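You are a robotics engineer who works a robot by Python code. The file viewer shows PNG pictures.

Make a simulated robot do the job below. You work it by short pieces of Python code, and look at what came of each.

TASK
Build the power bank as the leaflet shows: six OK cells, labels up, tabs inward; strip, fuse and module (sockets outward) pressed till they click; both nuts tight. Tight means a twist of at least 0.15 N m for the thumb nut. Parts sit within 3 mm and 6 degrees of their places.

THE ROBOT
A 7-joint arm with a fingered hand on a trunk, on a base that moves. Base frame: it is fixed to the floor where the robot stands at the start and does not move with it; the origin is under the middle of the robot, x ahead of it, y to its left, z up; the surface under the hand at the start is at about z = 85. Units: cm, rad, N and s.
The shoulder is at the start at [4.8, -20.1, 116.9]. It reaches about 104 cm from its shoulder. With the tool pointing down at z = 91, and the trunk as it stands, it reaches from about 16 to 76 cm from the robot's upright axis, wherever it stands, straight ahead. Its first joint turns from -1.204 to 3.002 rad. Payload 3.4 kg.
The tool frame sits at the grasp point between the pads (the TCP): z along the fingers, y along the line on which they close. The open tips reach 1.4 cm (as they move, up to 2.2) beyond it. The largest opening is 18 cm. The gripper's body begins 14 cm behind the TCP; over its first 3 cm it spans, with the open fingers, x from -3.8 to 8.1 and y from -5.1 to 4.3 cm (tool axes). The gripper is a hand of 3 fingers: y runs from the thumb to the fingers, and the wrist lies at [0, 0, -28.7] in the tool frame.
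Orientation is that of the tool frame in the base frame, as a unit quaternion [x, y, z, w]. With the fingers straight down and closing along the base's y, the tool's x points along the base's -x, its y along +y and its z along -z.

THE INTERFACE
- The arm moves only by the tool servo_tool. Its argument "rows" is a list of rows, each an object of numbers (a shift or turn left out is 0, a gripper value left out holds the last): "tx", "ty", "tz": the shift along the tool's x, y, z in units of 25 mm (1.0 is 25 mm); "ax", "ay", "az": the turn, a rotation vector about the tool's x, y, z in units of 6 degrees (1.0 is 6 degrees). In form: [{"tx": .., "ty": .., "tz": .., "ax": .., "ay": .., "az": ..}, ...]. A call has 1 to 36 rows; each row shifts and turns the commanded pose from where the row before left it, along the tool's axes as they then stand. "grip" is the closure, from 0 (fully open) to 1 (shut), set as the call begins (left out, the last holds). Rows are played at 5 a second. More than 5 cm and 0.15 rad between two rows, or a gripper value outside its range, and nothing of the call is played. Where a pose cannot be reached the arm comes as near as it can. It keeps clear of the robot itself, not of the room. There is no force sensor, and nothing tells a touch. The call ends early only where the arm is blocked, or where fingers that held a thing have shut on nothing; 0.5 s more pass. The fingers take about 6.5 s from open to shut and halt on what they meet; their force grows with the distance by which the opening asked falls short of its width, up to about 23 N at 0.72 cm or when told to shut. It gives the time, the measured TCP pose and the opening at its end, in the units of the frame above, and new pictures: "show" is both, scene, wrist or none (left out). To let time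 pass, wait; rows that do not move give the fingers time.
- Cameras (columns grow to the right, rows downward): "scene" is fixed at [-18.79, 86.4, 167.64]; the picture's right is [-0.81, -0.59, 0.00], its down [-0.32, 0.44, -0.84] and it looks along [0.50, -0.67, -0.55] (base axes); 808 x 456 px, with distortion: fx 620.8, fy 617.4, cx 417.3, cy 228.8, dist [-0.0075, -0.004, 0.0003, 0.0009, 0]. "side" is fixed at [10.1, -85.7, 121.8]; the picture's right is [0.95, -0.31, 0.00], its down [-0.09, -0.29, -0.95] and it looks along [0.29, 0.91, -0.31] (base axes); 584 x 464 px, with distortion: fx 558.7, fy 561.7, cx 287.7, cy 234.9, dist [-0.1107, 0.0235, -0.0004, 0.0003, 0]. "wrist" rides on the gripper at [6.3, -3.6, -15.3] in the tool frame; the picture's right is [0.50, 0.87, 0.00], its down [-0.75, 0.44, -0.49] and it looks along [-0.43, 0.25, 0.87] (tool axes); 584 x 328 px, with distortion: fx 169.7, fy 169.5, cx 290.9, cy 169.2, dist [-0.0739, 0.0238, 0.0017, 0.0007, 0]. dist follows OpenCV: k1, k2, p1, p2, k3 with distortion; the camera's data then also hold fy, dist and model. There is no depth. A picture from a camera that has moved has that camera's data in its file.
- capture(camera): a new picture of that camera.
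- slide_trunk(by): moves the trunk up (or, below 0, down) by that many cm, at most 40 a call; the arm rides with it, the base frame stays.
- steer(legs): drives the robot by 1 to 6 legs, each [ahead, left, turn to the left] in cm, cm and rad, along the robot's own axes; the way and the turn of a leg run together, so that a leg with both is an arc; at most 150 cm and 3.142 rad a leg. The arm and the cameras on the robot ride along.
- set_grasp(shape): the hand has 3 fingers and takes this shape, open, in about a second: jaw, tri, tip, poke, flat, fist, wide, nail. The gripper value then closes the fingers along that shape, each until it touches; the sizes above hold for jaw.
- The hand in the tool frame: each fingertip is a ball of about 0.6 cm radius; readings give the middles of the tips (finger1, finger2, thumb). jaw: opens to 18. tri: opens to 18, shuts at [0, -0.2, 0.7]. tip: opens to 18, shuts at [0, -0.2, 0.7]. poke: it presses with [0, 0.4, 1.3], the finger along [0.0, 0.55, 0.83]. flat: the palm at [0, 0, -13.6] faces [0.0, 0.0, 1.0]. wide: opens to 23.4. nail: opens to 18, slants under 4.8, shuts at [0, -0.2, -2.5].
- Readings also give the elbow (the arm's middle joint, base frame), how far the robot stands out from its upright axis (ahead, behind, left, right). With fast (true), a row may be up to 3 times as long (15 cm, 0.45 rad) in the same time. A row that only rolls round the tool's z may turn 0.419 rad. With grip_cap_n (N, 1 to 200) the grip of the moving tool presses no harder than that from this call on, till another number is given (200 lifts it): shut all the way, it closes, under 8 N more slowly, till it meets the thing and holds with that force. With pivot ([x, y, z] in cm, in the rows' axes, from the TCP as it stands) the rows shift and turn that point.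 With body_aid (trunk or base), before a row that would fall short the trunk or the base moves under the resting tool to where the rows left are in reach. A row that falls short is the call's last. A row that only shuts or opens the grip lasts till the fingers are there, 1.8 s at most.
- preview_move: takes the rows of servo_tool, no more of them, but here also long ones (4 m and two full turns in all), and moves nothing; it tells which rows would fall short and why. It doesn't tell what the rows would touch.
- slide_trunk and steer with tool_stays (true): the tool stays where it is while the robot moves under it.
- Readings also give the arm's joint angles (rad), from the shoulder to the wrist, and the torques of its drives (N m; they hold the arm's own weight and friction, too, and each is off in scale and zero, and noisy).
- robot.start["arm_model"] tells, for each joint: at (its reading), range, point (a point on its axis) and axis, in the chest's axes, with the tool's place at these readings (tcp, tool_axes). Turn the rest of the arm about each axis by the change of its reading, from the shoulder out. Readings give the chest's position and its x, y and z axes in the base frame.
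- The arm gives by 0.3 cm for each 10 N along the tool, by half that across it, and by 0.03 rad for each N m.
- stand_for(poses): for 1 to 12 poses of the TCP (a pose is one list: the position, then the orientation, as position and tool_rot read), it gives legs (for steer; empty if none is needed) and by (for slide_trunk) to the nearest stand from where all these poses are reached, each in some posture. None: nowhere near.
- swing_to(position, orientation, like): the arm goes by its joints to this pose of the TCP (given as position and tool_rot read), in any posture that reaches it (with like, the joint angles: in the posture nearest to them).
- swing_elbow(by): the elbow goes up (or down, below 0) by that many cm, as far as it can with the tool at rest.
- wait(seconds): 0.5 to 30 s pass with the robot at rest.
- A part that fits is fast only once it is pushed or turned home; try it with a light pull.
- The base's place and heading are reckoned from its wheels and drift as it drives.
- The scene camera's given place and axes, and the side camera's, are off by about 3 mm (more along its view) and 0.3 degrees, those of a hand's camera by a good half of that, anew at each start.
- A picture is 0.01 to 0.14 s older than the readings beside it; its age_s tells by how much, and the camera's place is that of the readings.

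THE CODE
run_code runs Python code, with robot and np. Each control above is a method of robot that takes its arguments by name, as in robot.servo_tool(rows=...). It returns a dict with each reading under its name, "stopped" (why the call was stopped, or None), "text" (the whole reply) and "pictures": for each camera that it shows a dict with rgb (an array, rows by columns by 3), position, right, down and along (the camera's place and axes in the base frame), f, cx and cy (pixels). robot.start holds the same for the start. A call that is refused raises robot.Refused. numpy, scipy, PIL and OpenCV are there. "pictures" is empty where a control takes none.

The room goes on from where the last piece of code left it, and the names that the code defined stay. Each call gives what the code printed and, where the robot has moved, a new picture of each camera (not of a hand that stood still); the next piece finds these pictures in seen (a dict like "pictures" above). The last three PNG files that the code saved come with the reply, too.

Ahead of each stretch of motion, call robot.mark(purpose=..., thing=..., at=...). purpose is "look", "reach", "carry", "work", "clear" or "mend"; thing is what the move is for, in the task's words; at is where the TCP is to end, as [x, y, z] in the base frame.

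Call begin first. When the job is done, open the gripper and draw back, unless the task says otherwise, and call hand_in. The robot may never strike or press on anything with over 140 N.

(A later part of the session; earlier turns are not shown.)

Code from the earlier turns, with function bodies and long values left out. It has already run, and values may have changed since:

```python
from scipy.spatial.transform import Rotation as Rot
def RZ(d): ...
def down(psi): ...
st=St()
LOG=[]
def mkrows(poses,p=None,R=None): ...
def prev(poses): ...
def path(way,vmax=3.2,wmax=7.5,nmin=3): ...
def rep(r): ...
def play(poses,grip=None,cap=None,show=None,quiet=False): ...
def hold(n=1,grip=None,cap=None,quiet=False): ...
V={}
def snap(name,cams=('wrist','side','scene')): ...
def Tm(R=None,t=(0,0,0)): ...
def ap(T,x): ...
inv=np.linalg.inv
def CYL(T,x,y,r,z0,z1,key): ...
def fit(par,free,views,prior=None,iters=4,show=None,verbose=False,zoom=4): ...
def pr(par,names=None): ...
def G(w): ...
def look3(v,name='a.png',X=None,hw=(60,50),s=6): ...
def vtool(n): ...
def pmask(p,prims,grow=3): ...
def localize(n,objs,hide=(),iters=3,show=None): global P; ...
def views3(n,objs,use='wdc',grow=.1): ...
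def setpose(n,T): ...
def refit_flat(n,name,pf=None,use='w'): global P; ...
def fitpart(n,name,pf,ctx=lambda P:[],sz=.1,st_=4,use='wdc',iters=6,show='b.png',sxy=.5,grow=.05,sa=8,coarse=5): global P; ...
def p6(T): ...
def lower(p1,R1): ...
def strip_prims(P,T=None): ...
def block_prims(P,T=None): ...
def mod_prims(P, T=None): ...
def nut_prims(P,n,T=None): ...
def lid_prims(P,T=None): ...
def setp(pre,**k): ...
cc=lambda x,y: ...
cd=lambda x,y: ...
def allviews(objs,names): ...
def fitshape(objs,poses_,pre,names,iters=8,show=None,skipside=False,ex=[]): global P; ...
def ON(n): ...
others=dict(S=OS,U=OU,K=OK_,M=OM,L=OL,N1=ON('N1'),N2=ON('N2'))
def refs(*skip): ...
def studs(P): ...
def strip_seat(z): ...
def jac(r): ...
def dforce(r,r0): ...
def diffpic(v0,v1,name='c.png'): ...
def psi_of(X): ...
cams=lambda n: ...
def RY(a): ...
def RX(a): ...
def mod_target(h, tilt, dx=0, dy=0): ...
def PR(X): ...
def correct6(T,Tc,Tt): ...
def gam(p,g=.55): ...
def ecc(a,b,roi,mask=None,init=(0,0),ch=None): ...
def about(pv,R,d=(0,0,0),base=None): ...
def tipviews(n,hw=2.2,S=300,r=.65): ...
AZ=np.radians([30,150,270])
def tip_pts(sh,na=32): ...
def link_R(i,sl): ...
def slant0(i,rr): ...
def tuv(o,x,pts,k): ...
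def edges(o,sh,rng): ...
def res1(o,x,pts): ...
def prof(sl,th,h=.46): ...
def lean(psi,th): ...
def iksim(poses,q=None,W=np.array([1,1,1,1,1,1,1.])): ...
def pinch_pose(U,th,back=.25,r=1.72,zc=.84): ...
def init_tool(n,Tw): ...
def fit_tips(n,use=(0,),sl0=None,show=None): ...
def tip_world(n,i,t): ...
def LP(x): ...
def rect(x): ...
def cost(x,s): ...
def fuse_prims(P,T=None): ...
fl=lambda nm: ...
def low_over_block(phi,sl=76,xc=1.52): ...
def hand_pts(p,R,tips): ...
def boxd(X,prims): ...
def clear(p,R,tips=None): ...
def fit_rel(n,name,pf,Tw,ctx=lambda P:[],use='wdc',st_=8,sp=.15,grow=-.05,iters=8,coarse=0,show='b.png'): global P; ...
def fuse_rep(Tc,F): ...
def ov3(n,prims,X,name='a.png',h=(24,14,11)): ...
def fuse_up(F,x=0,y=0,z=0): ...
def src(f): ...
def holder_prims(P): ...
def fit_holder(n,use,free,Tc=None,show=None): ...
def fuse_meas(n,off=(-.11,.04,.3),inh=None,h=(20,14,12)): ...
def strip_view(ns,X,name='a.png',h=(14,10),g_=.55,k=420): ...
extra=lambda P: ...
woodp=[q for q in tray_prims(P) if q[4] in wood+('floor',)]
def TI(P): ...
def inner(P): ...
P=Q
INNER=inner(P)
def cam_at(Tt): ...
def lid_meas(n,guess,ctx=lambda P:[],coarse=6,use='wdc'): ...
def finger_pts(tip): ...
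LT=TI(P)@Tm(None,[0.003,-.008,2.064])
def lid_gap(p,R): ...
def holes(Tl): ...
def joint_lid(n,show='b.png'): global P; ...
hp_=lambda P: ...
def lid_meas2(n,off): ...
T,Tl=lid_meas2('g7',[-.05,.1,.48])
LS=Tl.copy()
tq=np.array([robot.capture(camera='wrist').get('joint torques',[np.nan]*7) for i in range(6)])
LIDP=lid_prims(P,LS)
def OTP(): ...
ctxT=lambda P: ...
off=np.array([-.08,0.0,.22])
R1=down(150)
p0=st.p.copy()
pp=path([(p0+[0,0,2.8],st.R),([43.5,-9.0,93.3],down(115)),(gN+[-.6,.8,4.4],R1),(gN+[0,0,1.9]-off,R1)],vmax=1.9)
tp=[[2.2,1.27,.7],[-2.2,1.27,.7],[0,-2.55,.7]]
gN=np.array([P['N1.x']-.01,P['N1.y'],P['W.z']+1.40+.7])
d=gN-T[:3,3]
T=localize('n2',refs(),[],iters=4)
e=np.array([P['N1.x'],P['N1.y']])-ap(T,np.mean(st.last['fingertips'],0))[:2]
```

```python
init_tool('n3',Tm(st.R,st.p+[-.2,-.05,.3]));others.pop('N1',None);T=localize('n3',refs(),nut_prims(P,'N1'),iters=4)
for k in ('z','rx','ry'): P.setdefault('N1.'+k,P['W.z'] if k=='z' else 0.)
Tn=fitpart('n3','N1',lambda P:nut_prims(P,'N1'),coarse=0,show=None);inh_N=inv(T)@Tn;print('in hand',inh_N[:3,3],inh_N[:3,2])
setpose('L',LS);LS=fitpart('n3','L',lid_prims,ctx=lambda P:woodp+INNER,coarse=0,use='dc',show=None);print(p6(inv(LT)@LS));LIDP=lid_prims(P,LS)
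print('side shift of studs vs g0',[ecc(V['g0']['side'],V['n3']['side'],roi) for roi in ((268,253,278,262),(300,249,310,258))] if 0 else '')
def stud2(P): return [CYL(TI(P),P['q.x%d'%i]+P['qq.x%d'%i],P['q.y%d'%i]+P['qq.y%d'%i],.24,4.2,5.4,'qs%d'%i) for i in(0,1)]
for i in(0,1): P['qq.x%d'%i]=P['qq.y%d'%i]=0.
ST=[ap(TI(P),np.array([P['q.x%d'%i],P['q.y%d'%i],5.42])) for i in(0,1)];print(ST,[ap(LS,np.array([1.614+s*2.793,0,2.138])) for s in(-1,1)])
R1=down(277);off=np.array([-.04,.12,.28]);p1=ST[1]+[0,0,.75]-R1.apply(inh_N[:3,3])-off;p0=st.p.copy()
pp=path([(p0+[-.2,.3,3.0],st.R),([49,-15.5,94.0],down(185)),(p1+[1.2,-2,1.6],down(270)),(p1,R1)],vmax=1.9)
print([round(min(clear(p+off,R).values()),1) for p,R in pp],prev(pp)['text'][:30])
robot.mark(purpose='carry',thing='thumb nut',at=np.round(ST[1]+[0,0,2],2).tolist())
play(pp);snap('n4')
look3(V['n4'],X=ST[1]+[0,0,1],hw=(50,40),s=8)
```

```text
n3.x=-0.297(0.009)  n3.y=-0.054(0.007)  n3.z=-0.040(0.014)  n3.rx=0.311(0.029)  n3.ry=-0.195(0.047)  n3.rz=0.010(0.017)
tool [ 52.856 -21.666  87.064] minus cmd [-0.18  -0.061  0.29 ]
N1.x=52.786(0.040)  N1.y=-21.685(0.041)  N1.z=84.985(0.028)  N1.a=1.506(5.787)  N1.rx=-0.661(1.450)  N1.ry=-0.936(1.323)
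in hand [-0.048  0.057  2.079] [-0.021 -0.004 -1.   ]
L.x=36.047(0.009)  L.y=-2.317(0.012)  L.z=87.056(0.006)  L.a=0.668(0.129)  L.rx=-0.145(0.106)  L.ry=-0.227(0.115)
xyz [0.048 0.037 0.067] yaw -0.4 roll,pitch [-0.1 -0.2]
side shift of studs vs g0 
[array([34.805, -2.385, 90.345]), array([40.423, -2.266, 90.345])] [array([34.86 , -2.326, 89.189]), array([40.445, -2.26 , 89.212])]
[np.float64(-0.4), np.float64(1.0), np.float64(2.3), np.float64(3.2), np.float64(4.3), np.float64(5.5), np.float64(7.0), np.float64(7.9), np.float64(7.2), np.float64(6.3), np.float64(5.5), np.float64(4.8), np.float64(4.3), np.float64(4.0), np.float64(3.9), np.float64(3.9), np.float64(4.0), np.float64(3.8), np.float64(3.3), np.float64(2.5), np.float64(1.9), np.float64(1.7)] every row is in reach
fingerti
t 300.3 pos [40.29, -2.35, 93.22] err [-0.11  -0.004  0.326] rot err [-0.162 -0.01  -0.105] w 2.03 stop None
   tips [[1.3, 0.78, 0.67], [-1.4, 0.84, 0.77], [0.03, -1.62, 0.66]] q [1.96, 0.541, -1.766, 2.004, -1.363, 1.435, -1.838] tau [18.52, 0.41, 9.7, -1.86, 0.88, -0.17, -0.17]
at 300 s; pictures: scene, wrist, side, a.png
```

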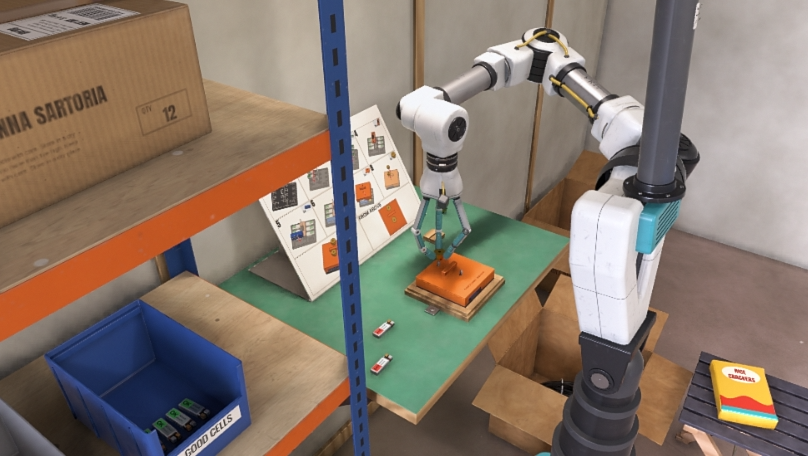

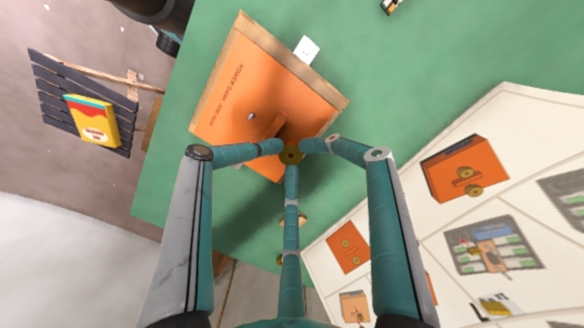

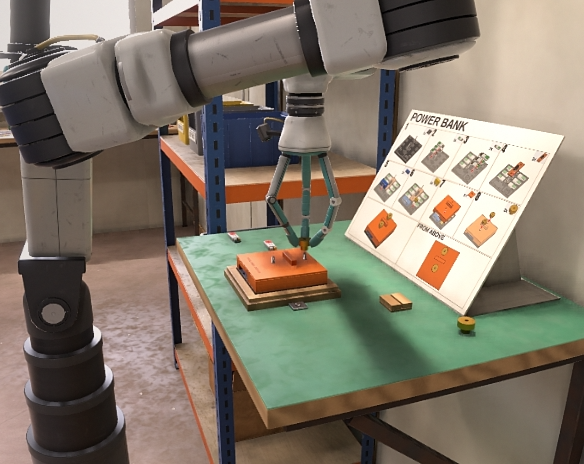

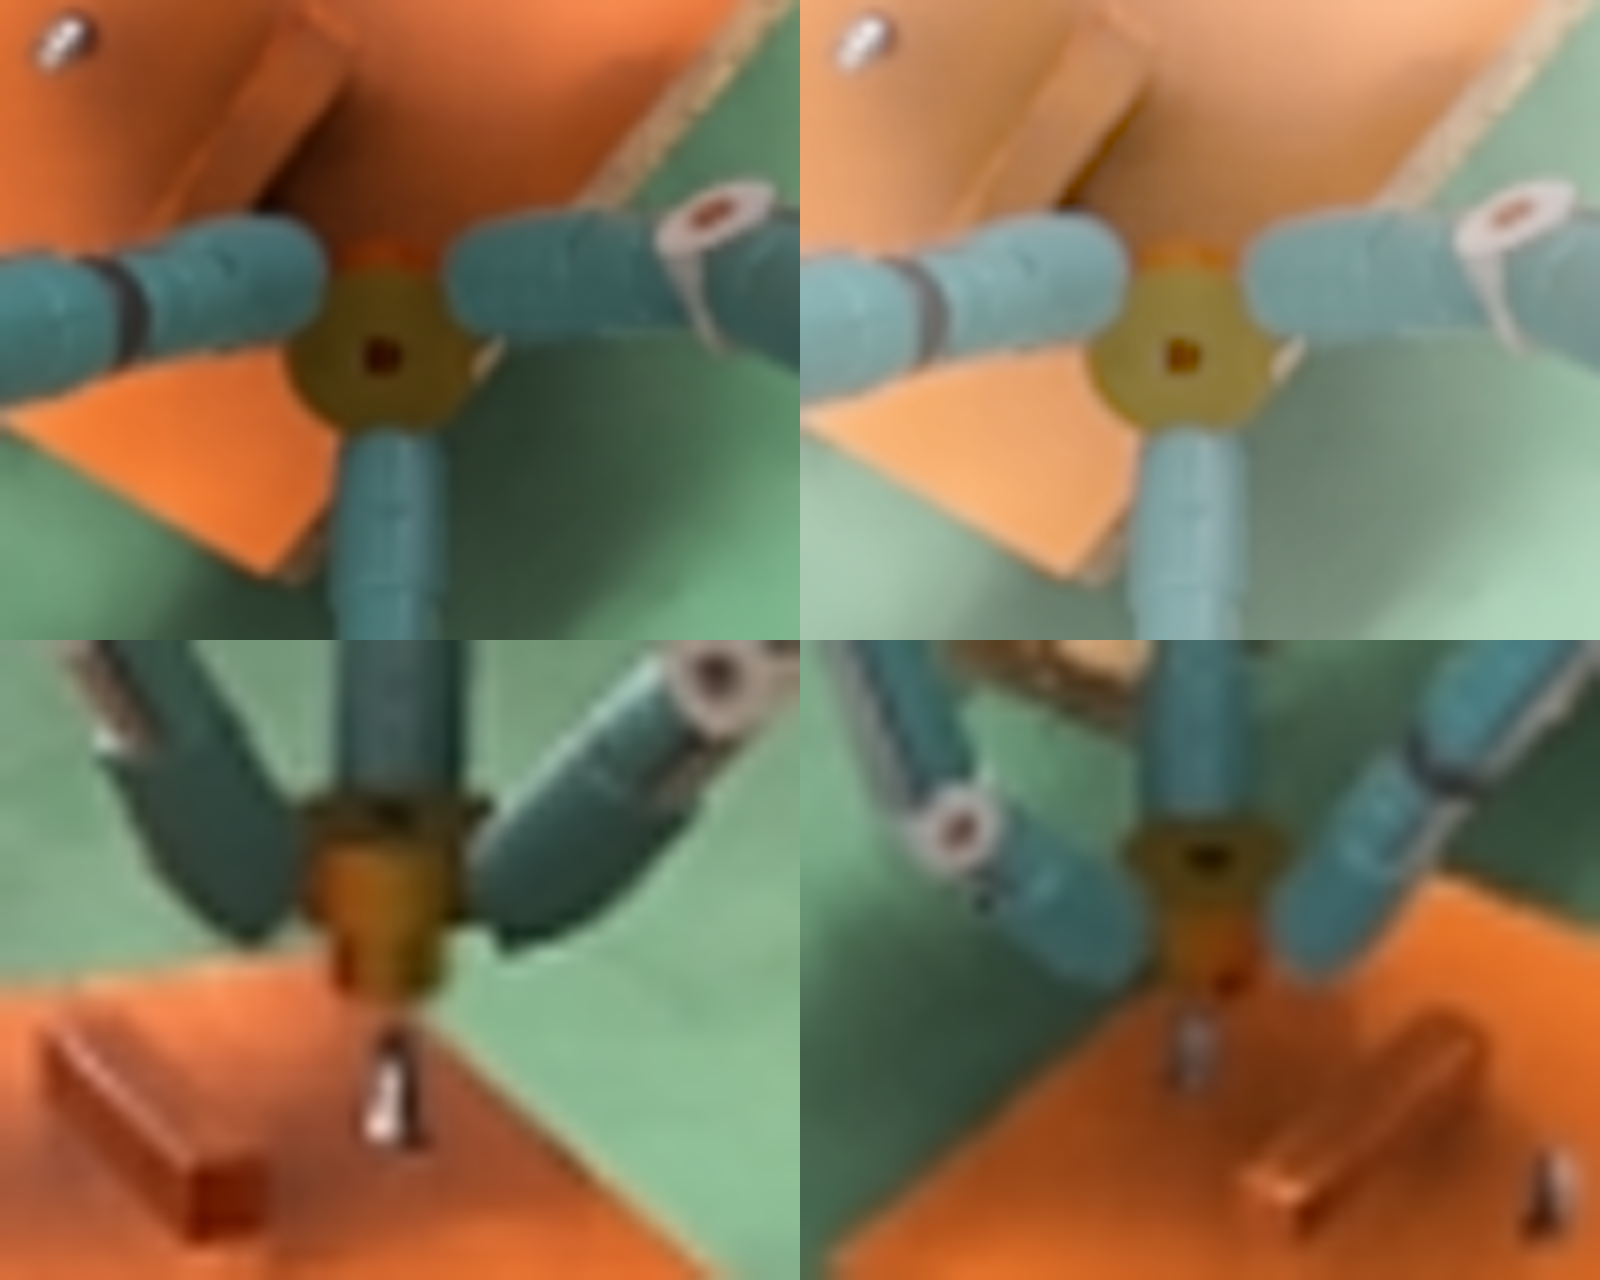

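```python
def nut_meas(n,name,k,inh,off=(-.1,0.02,.3),show='b.png',ov=True):
    pf=lambda P,T=None:nut_prims(P,name,T)
    init_tool(n,Tm(V[n]['cmd'][1],V[n]['cmd'][0]+off));T=localize(n,refs(name),pf(P,vtool(n)@inh),iters=4)
    G_=T@inh;ax=G_[:3,2];G_=Tm(Rot.from_rotvec(np.cross([0,0,1],ax)),G_[:3,3]);print('by grasp: bottom-stud',G_[:3,3]-ST[k],'top',ap(G_,np.array([0,0,1.77]))-ST[k],'tool axis',-T[:3,2])
    setpose(name,G_);Tn=fitpart(n,name,pf,ctx=ctxT,coarse=0,sz=.3,sa=.5,st_=3,show=show)
    print('fit: bottom-stud',Tn[:3,3]-ST[k],'top',ap(Tn,np.array([0,0,1.77]))-ST[k],'in hand',(inv(T)@Tn)[:3,3])
    if ov: ov3(n,pf(P,Tn)+stud2(P),Tn[:3,3]+[0,0,.6],h=(22,15,12))
    return T,Tn
T,Tn=nut_meas('n4','N1',1,inh_N)
for use in('dc',):
    vs=views3('n3',[(stud2,['qq'])],use,0)
    for vw in vs: vw['mask']=vw['mask']*(1-pmask(vw['cam'](P),stud2(P),3));vw['prims']=lambda P:stud2(P)+LIDP
    pr(fit(P,['qq.x0','qq.y0','qq.x1','qq.y1'],vs,iters=4))
```

```text
n4.x=0.004(0.014)  n4.y=-0.057(0.009)  n4.z=0.091(0.015)  n4.rx=-0.187(0.054)  n4.ry=0.134(0.082)  n4.rz=-0.036(0.038)
tool [40.281 -2.26  93.192] minus cmd [-0.119  0.085  0.298]
by grasp: bottom-stud [-0.081 -0.043  0.769] top [-0.083 -0.074  2.538] tool axis [0.001 0.004 1.   ]
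N1.x=40.237(0.039)  N1.y=-2.351(0.045)  N1.z=91.097(0.038)  N1.a=-0.002(0.499)  N1.rx=0.598(1.619)  N1.ry=0.265(1.430)
fit: bottom-stud [-0.186 -0.085  0.752] top [-0.177 -0.104  2.522] in hand [-0.077 -0.051  2.096]
qq.x0=0.104(0.101)  qq.y0=0.118(0.178)  qq.x1=-0.035(0.125)  qq.y1=0.127(0.135)
at 300 s; pictures: b.png, a.png
```

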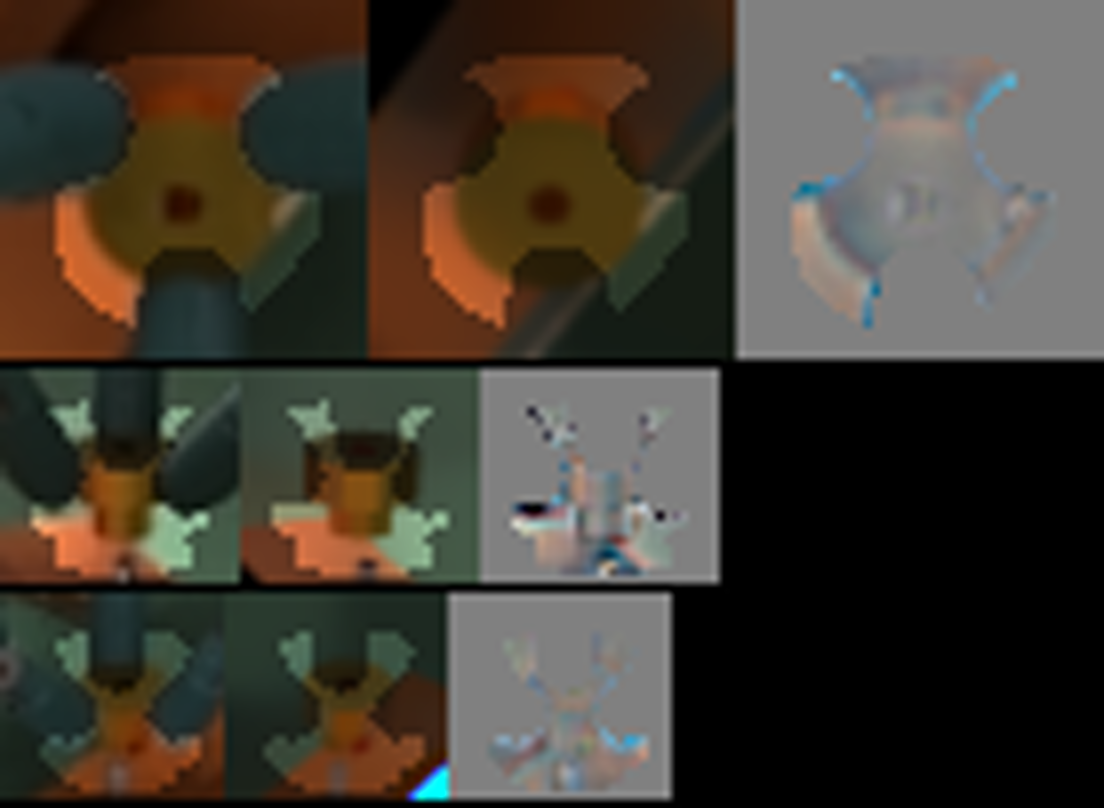

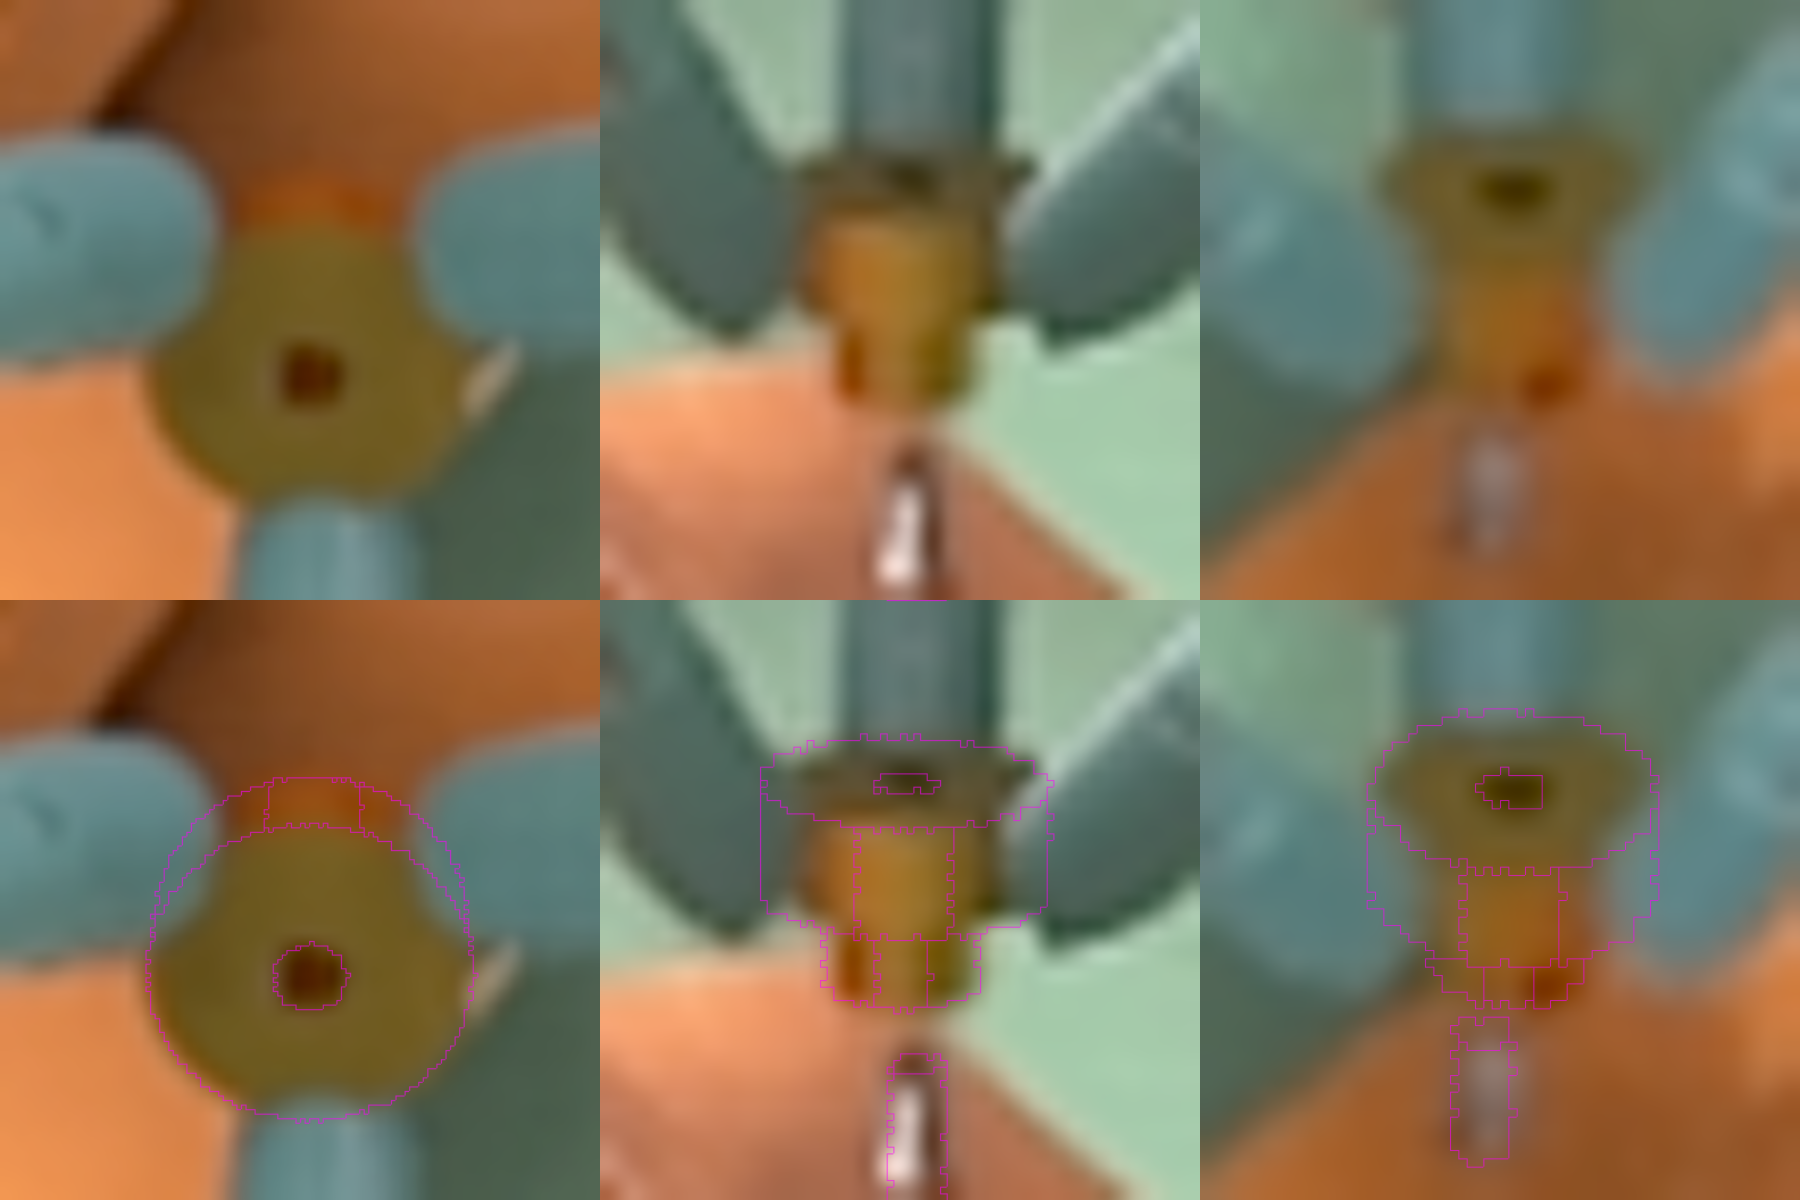

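```python
ST[1]=np.array([40.40,-2.27,90.345])
r0=st.last;p0=st.p.copy();c=np.array([.13,.065,0])
play([(p0+c*a+[0,0,-z],st.R) for a,z in ((.4,.1),(.85,.32),(1,.58),(1,.8),(1,.98),(1,1.1))]);snap('n5');print(100*dforce(st.last,r0))
inh_N=inv(T)@Tn
T,Tn=nut_meas('n5','N1',1,inh_N,off=(-.12,.08,.3))
```

```text
t 301.9 pos [40.5, -2.21, 92.1] err [-0.03   0.071  0.306] rot err [-0.162 -0.01  -0.105] w 2.04 stop None
   tips [[1.3, 0.78, 0.67], [-1.4, 0.84, 0.77], [0.03, -1.62, 0.66]] q [1.943, 0.538, -1.775, 2.002, -1.384, 1.424, -1.834] tau [19.46, 0.44, 9.16, -1.29, 0.89, -0.2, 0.01]
[-0.263  0.011 -0.356]
n5.x=-0.079(0.012)  n5.y=-0.032(0.008)  n5.z=0.070(0.014)  n5.rx=-0.058(0.049)  n5.ry=0.027(0.083)  n5.rz=-0.130(0.038)
tool [40.375 -2.157 92.124] minus cmd [-0.156  0.124  0.331]
by grasp: bottom-stud [-0.064  0.023 -0.316] top [-0.06   0.004  1.454] tool axis [-0.002  0.004  1.   ]
N1.x=40.332(0.045)  N1.y=-2.289(0.052)  N1.z=90.023(0.041)  N1.a=-0.001(0.499)  N1.rx=0.101(1.639)  N1.ry=-0.789(1.502)
fit: bottom-stud [-0.068 -0.019 -0.322] top [-0.093 -0.022  1.448] in hand [-0.118 -0.061  2.101]
at 302 s; pictures: scene, wrist, side, b.png, a.png
```

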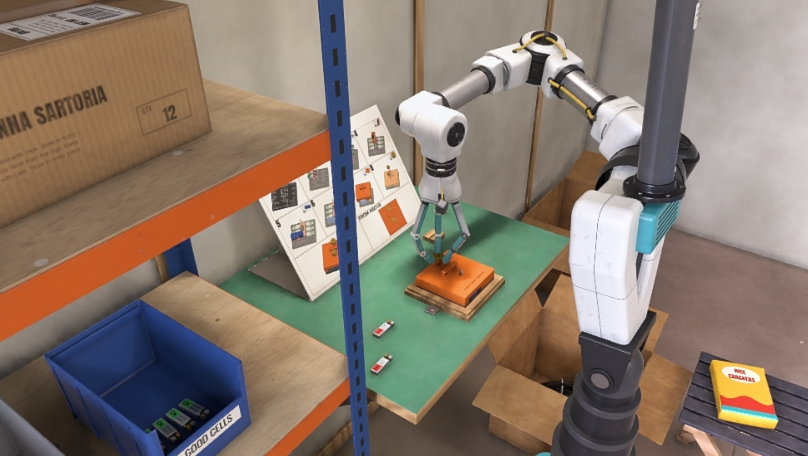

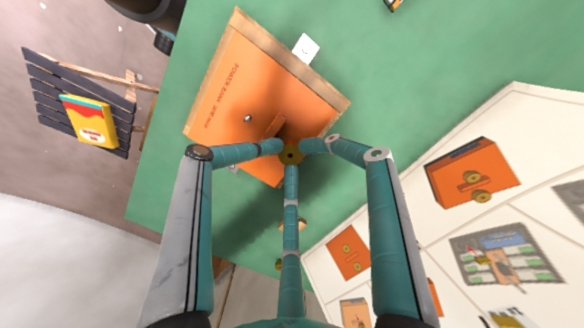

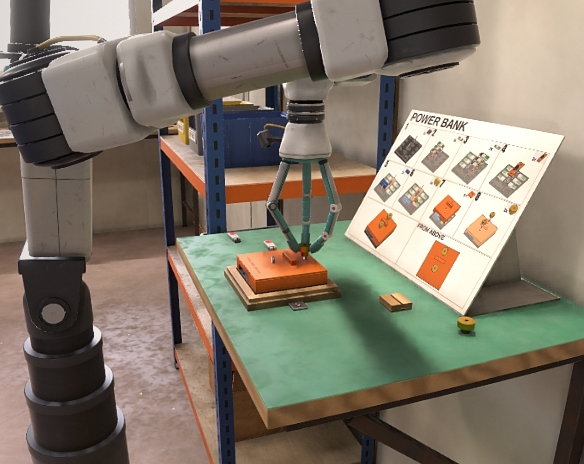

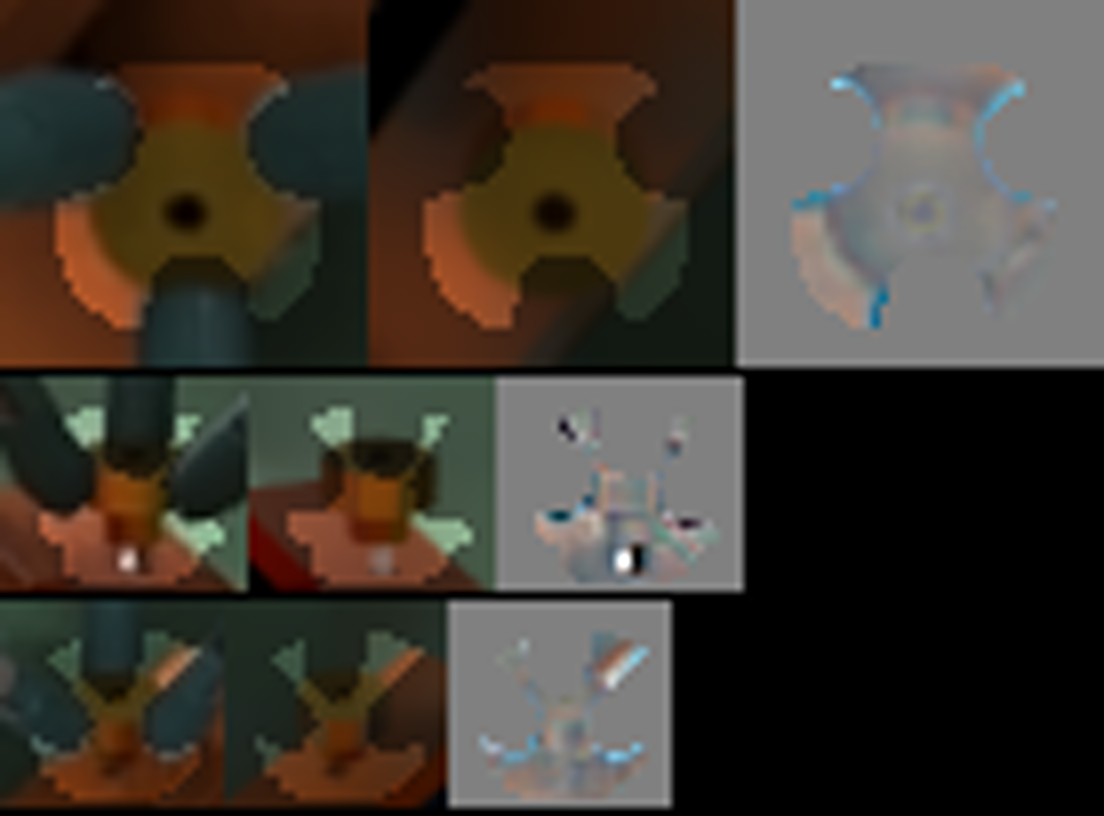

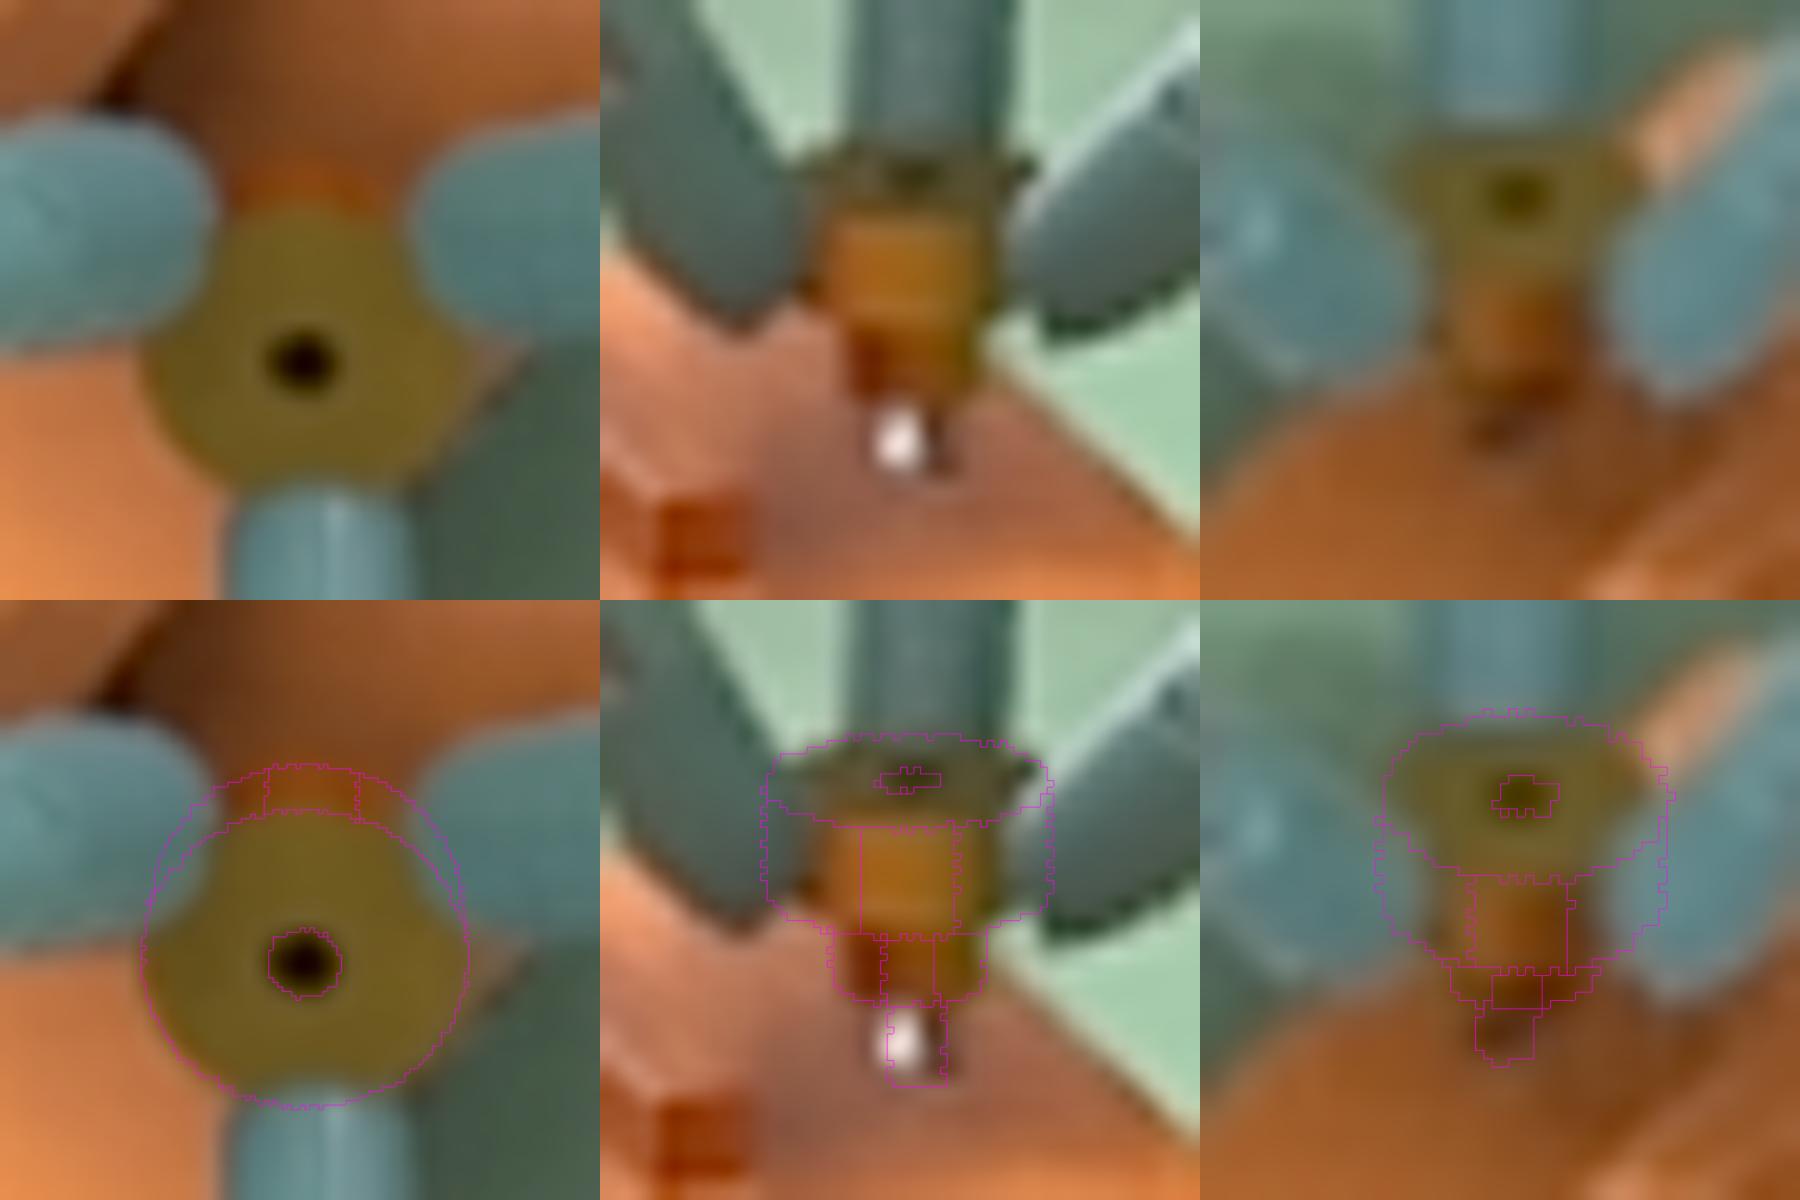

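```python
r1=st.last;p0=st.p.copy();c=np.array([.05,0,0])
play([(p0+c*a+[0,0,-z],st.R) for a,z in ((.6,.1),(1,.25),(1,.4),(1,.5))]);snap('n6');print(100*dforce(st.last,r0),100*dforce(st.last,r1))
T,Tn=nut_meas('n6','N1',1,inh_N,off=(-.12,.08,.4))
```

```text
t 302.9 pos [40.59, -2.21, 91.68] err [0.01  0.071 0.386] rot err [-0.162 -0.01  -0.105] w 2.04 stop None
   tips [[1.3, 0.78, 0.67], [-1.4, 0.84, 0.77], [0.03, -1.62, 0.66]] q [1.936, 0.536, -1.778, 2.002, -1.393, 1.419, -1.834] tau [18.3, 0.59, 8.54, -2.22, 0.54, -0.3, -0.12]
[ 0.865  0.231 -2.588] [ 1.128  0.221 -2.244]
n6.x=-0.081(0.011)  n6.y=-0.066(0.007)  n6.z=-0.024(0.015)  n6.rx=-0.093(0.049)  n6.ry=-0.064(0.079)  n6.rz=-0.133(0.036)
tool [40.43  -2.142 91.67 ] minus cmd [-0.15   0.139  0.377]
by grasp: bottom-stud [-0.011  0.04  -0.77 ] top [-0.005  0.019  1.   ] tool axis [-0.001  0.003  1.   ]
N1.x=40.376(0.054)  N1.y=-2.253(0.058)  N1.z=89.580(0.035)  N1.a=-0.004(0.499)  N1.rx=1.206(1.762)  N1.ry=-0.205(1.788)
fit: bottom-stud [-0.024  0.017 -0.765] top [-0.031 -0.02   1.005] in hand [-0.097 -0.068  2.09 ]
at 303 s; pictures: scene, wrist, side, b.png, a.png
```

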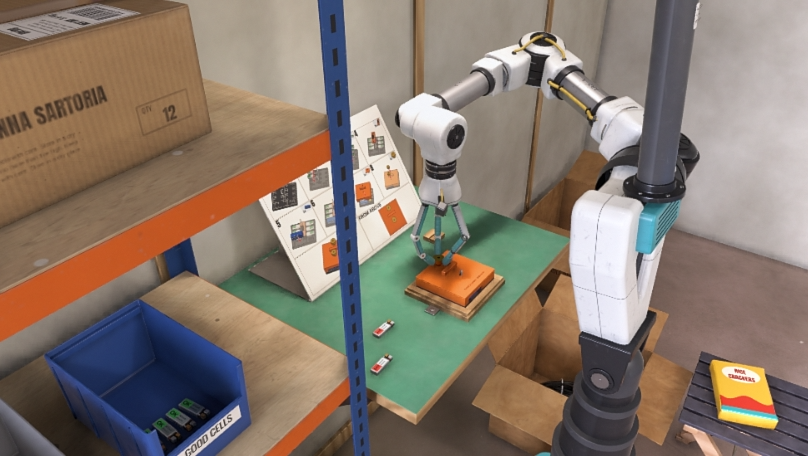

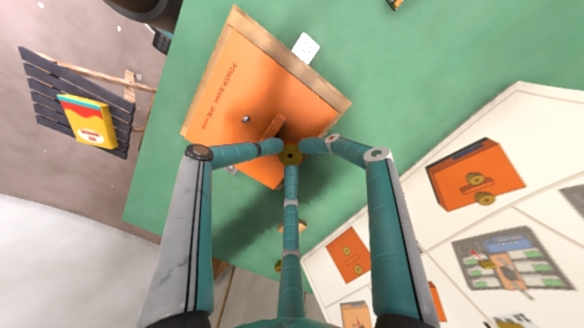

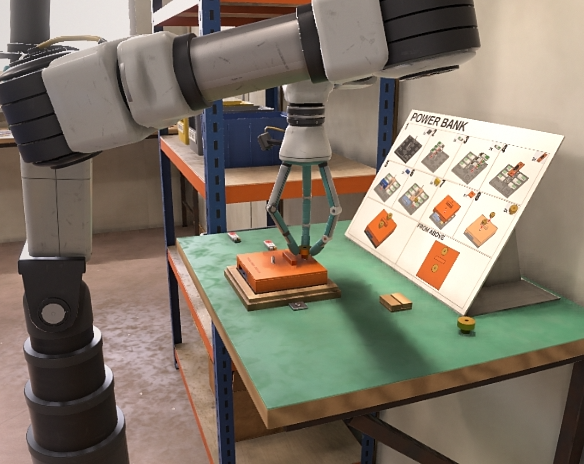

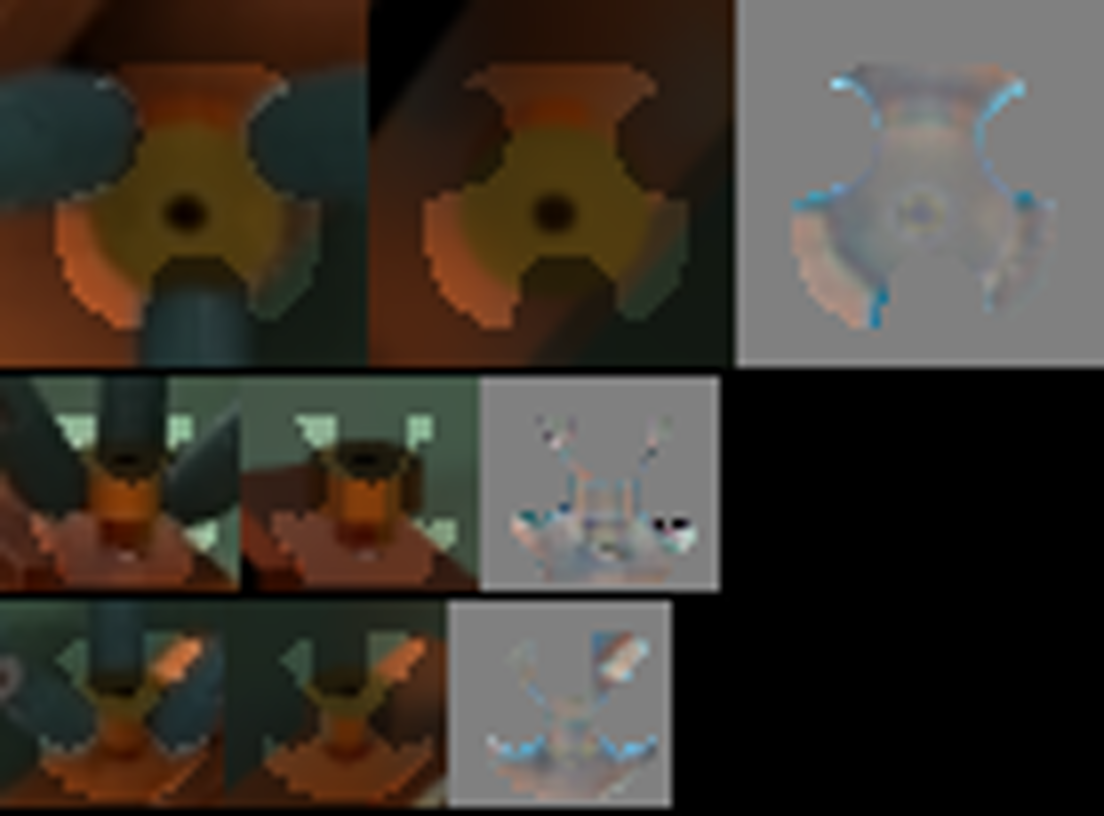

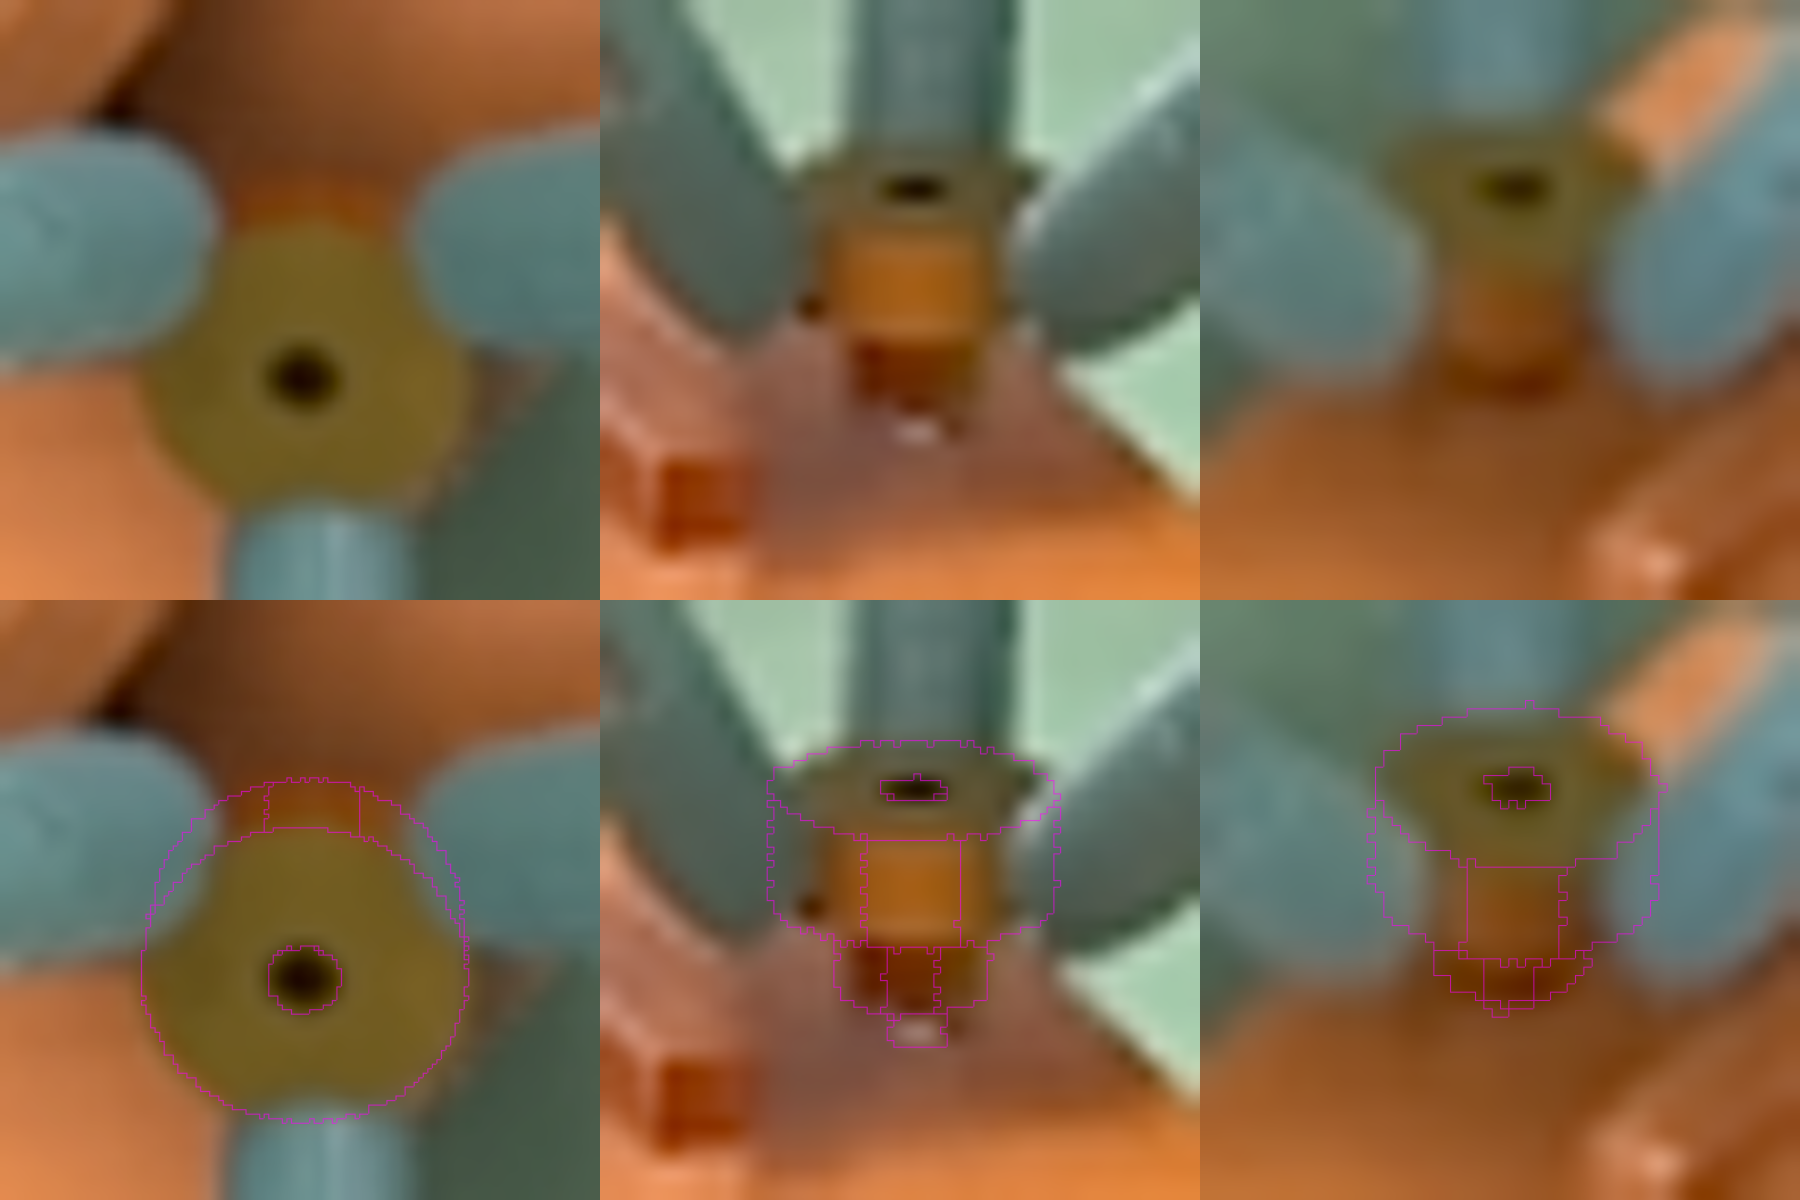

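```python
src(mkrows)
def roll_rows(deg,vmax=20):
    n=max(2,int(np.ceil(abs(deg)/vmax+2)));v=np.minimum(1,np.minimum(np.arange(1,n+1)/3,np.arange(n,0,-1)/3));return v/v.sum()*deg
def roll(deg,d=(0,0,0),grip=None,cap=None,vmax=20,pre=0,quiet=False):
    """deg>0: clockwise seen from above; the small shift d is made in the first (slow) row(s)"""
    a=list(roll_rows(deg,vmax));d=np.array(d,float);rows=[];R=st.R
    a=[0.]*pre+a;ns=pre+1
    for i,x in enumerate(a):
        row={'az':float(x/6)}
        if i<ns and np.abs(d).max()>0:
            t=R.inv().apply(d/ns)/2.5;row.update(tx=float(t[0]),ty=float(t[1]),tz=float(t[2]))
        rows.append(row);R=R*RZ(x)
    kw=dict(rows=rows)
    if grip is not None: kw['grip']=float(grip)
    if cap is not None: kw['grip_cap_n']=cap
    r=robot.servo_tool(**kw);st.p=st.p+d;st.R=R;st.last=r;LOG.append((st.p.copy(),st.R,grip,{k:v for k,v in r.items() if k!='pictures'}))
    if r['stopped']: print(r['text'])
    if not quiet: rep(r);print('psi',psi_of(st.R),r["joints allow a turn about the tool's z of"],'twist of tips',twist(r))
    return r
def twist(r):
    t=np.array(r['fingertips']);return np.round([t[i,1]*np.cos(AZ[i])-t[i,0]*np.sin(AZ[i]) for i in range(3)],2)
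print(roll_rows(240,16),psi_of(st.R*RZ(10)),twist(st.last))
robot.mark(purpose='work',thing='thumb nut',at=np.round(ST[1]+[0,0,1.1],2).tolist())
roll(240,d=[-.02,-.07,-.13],vmax=16);snap('n7');print(100*dforce(st.last,r0))
T,Tn=nut_meas('n7','N1',1,inh_N,off=(-.12,.08,.4))
```

```text
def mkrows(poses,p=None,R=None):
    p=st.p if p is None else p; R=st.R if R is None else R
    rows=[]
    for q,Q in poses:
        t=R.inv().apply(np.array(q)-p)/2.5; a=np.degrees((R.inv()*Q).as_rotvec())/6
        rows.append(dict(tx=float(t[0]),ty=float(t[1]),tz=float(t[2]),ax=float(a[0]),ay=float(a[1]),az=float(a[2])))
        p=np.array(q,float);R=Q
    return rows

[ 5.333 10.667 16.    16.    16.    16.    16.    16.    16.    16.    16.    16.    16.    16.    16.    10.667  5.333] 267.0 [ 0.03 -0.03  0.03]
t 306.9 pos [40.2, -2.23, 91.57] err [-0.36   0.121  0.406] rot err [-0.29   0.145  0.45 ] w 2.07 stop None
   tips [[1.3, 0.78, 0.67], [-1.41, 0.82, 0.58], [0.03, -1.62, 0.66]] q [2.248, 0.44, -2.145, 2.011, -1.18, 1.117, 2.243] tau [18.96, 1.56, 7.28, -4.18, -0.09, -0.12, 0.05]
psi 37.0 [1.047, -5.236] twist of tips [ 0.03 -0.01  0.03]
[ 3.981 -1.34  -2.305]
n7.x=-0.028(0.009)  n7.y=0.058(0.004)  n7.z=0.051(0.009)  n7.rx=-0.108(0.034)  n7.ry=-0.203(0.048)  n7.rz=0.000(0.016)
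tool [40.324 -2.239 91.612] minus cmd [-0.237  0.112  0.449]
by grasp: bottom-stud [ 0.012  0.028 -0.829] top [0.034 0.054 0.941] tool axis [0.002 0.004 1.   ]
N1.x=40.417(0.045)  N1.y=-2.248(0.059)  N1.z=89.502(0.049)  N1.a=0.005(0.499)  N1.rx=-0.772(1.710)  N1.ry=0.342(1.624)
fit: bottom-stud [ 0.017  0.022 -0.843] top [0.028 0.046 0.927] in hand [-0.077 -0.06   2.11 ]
at 307 s; pictures: scene, wrist, side, b.png, a.png
```

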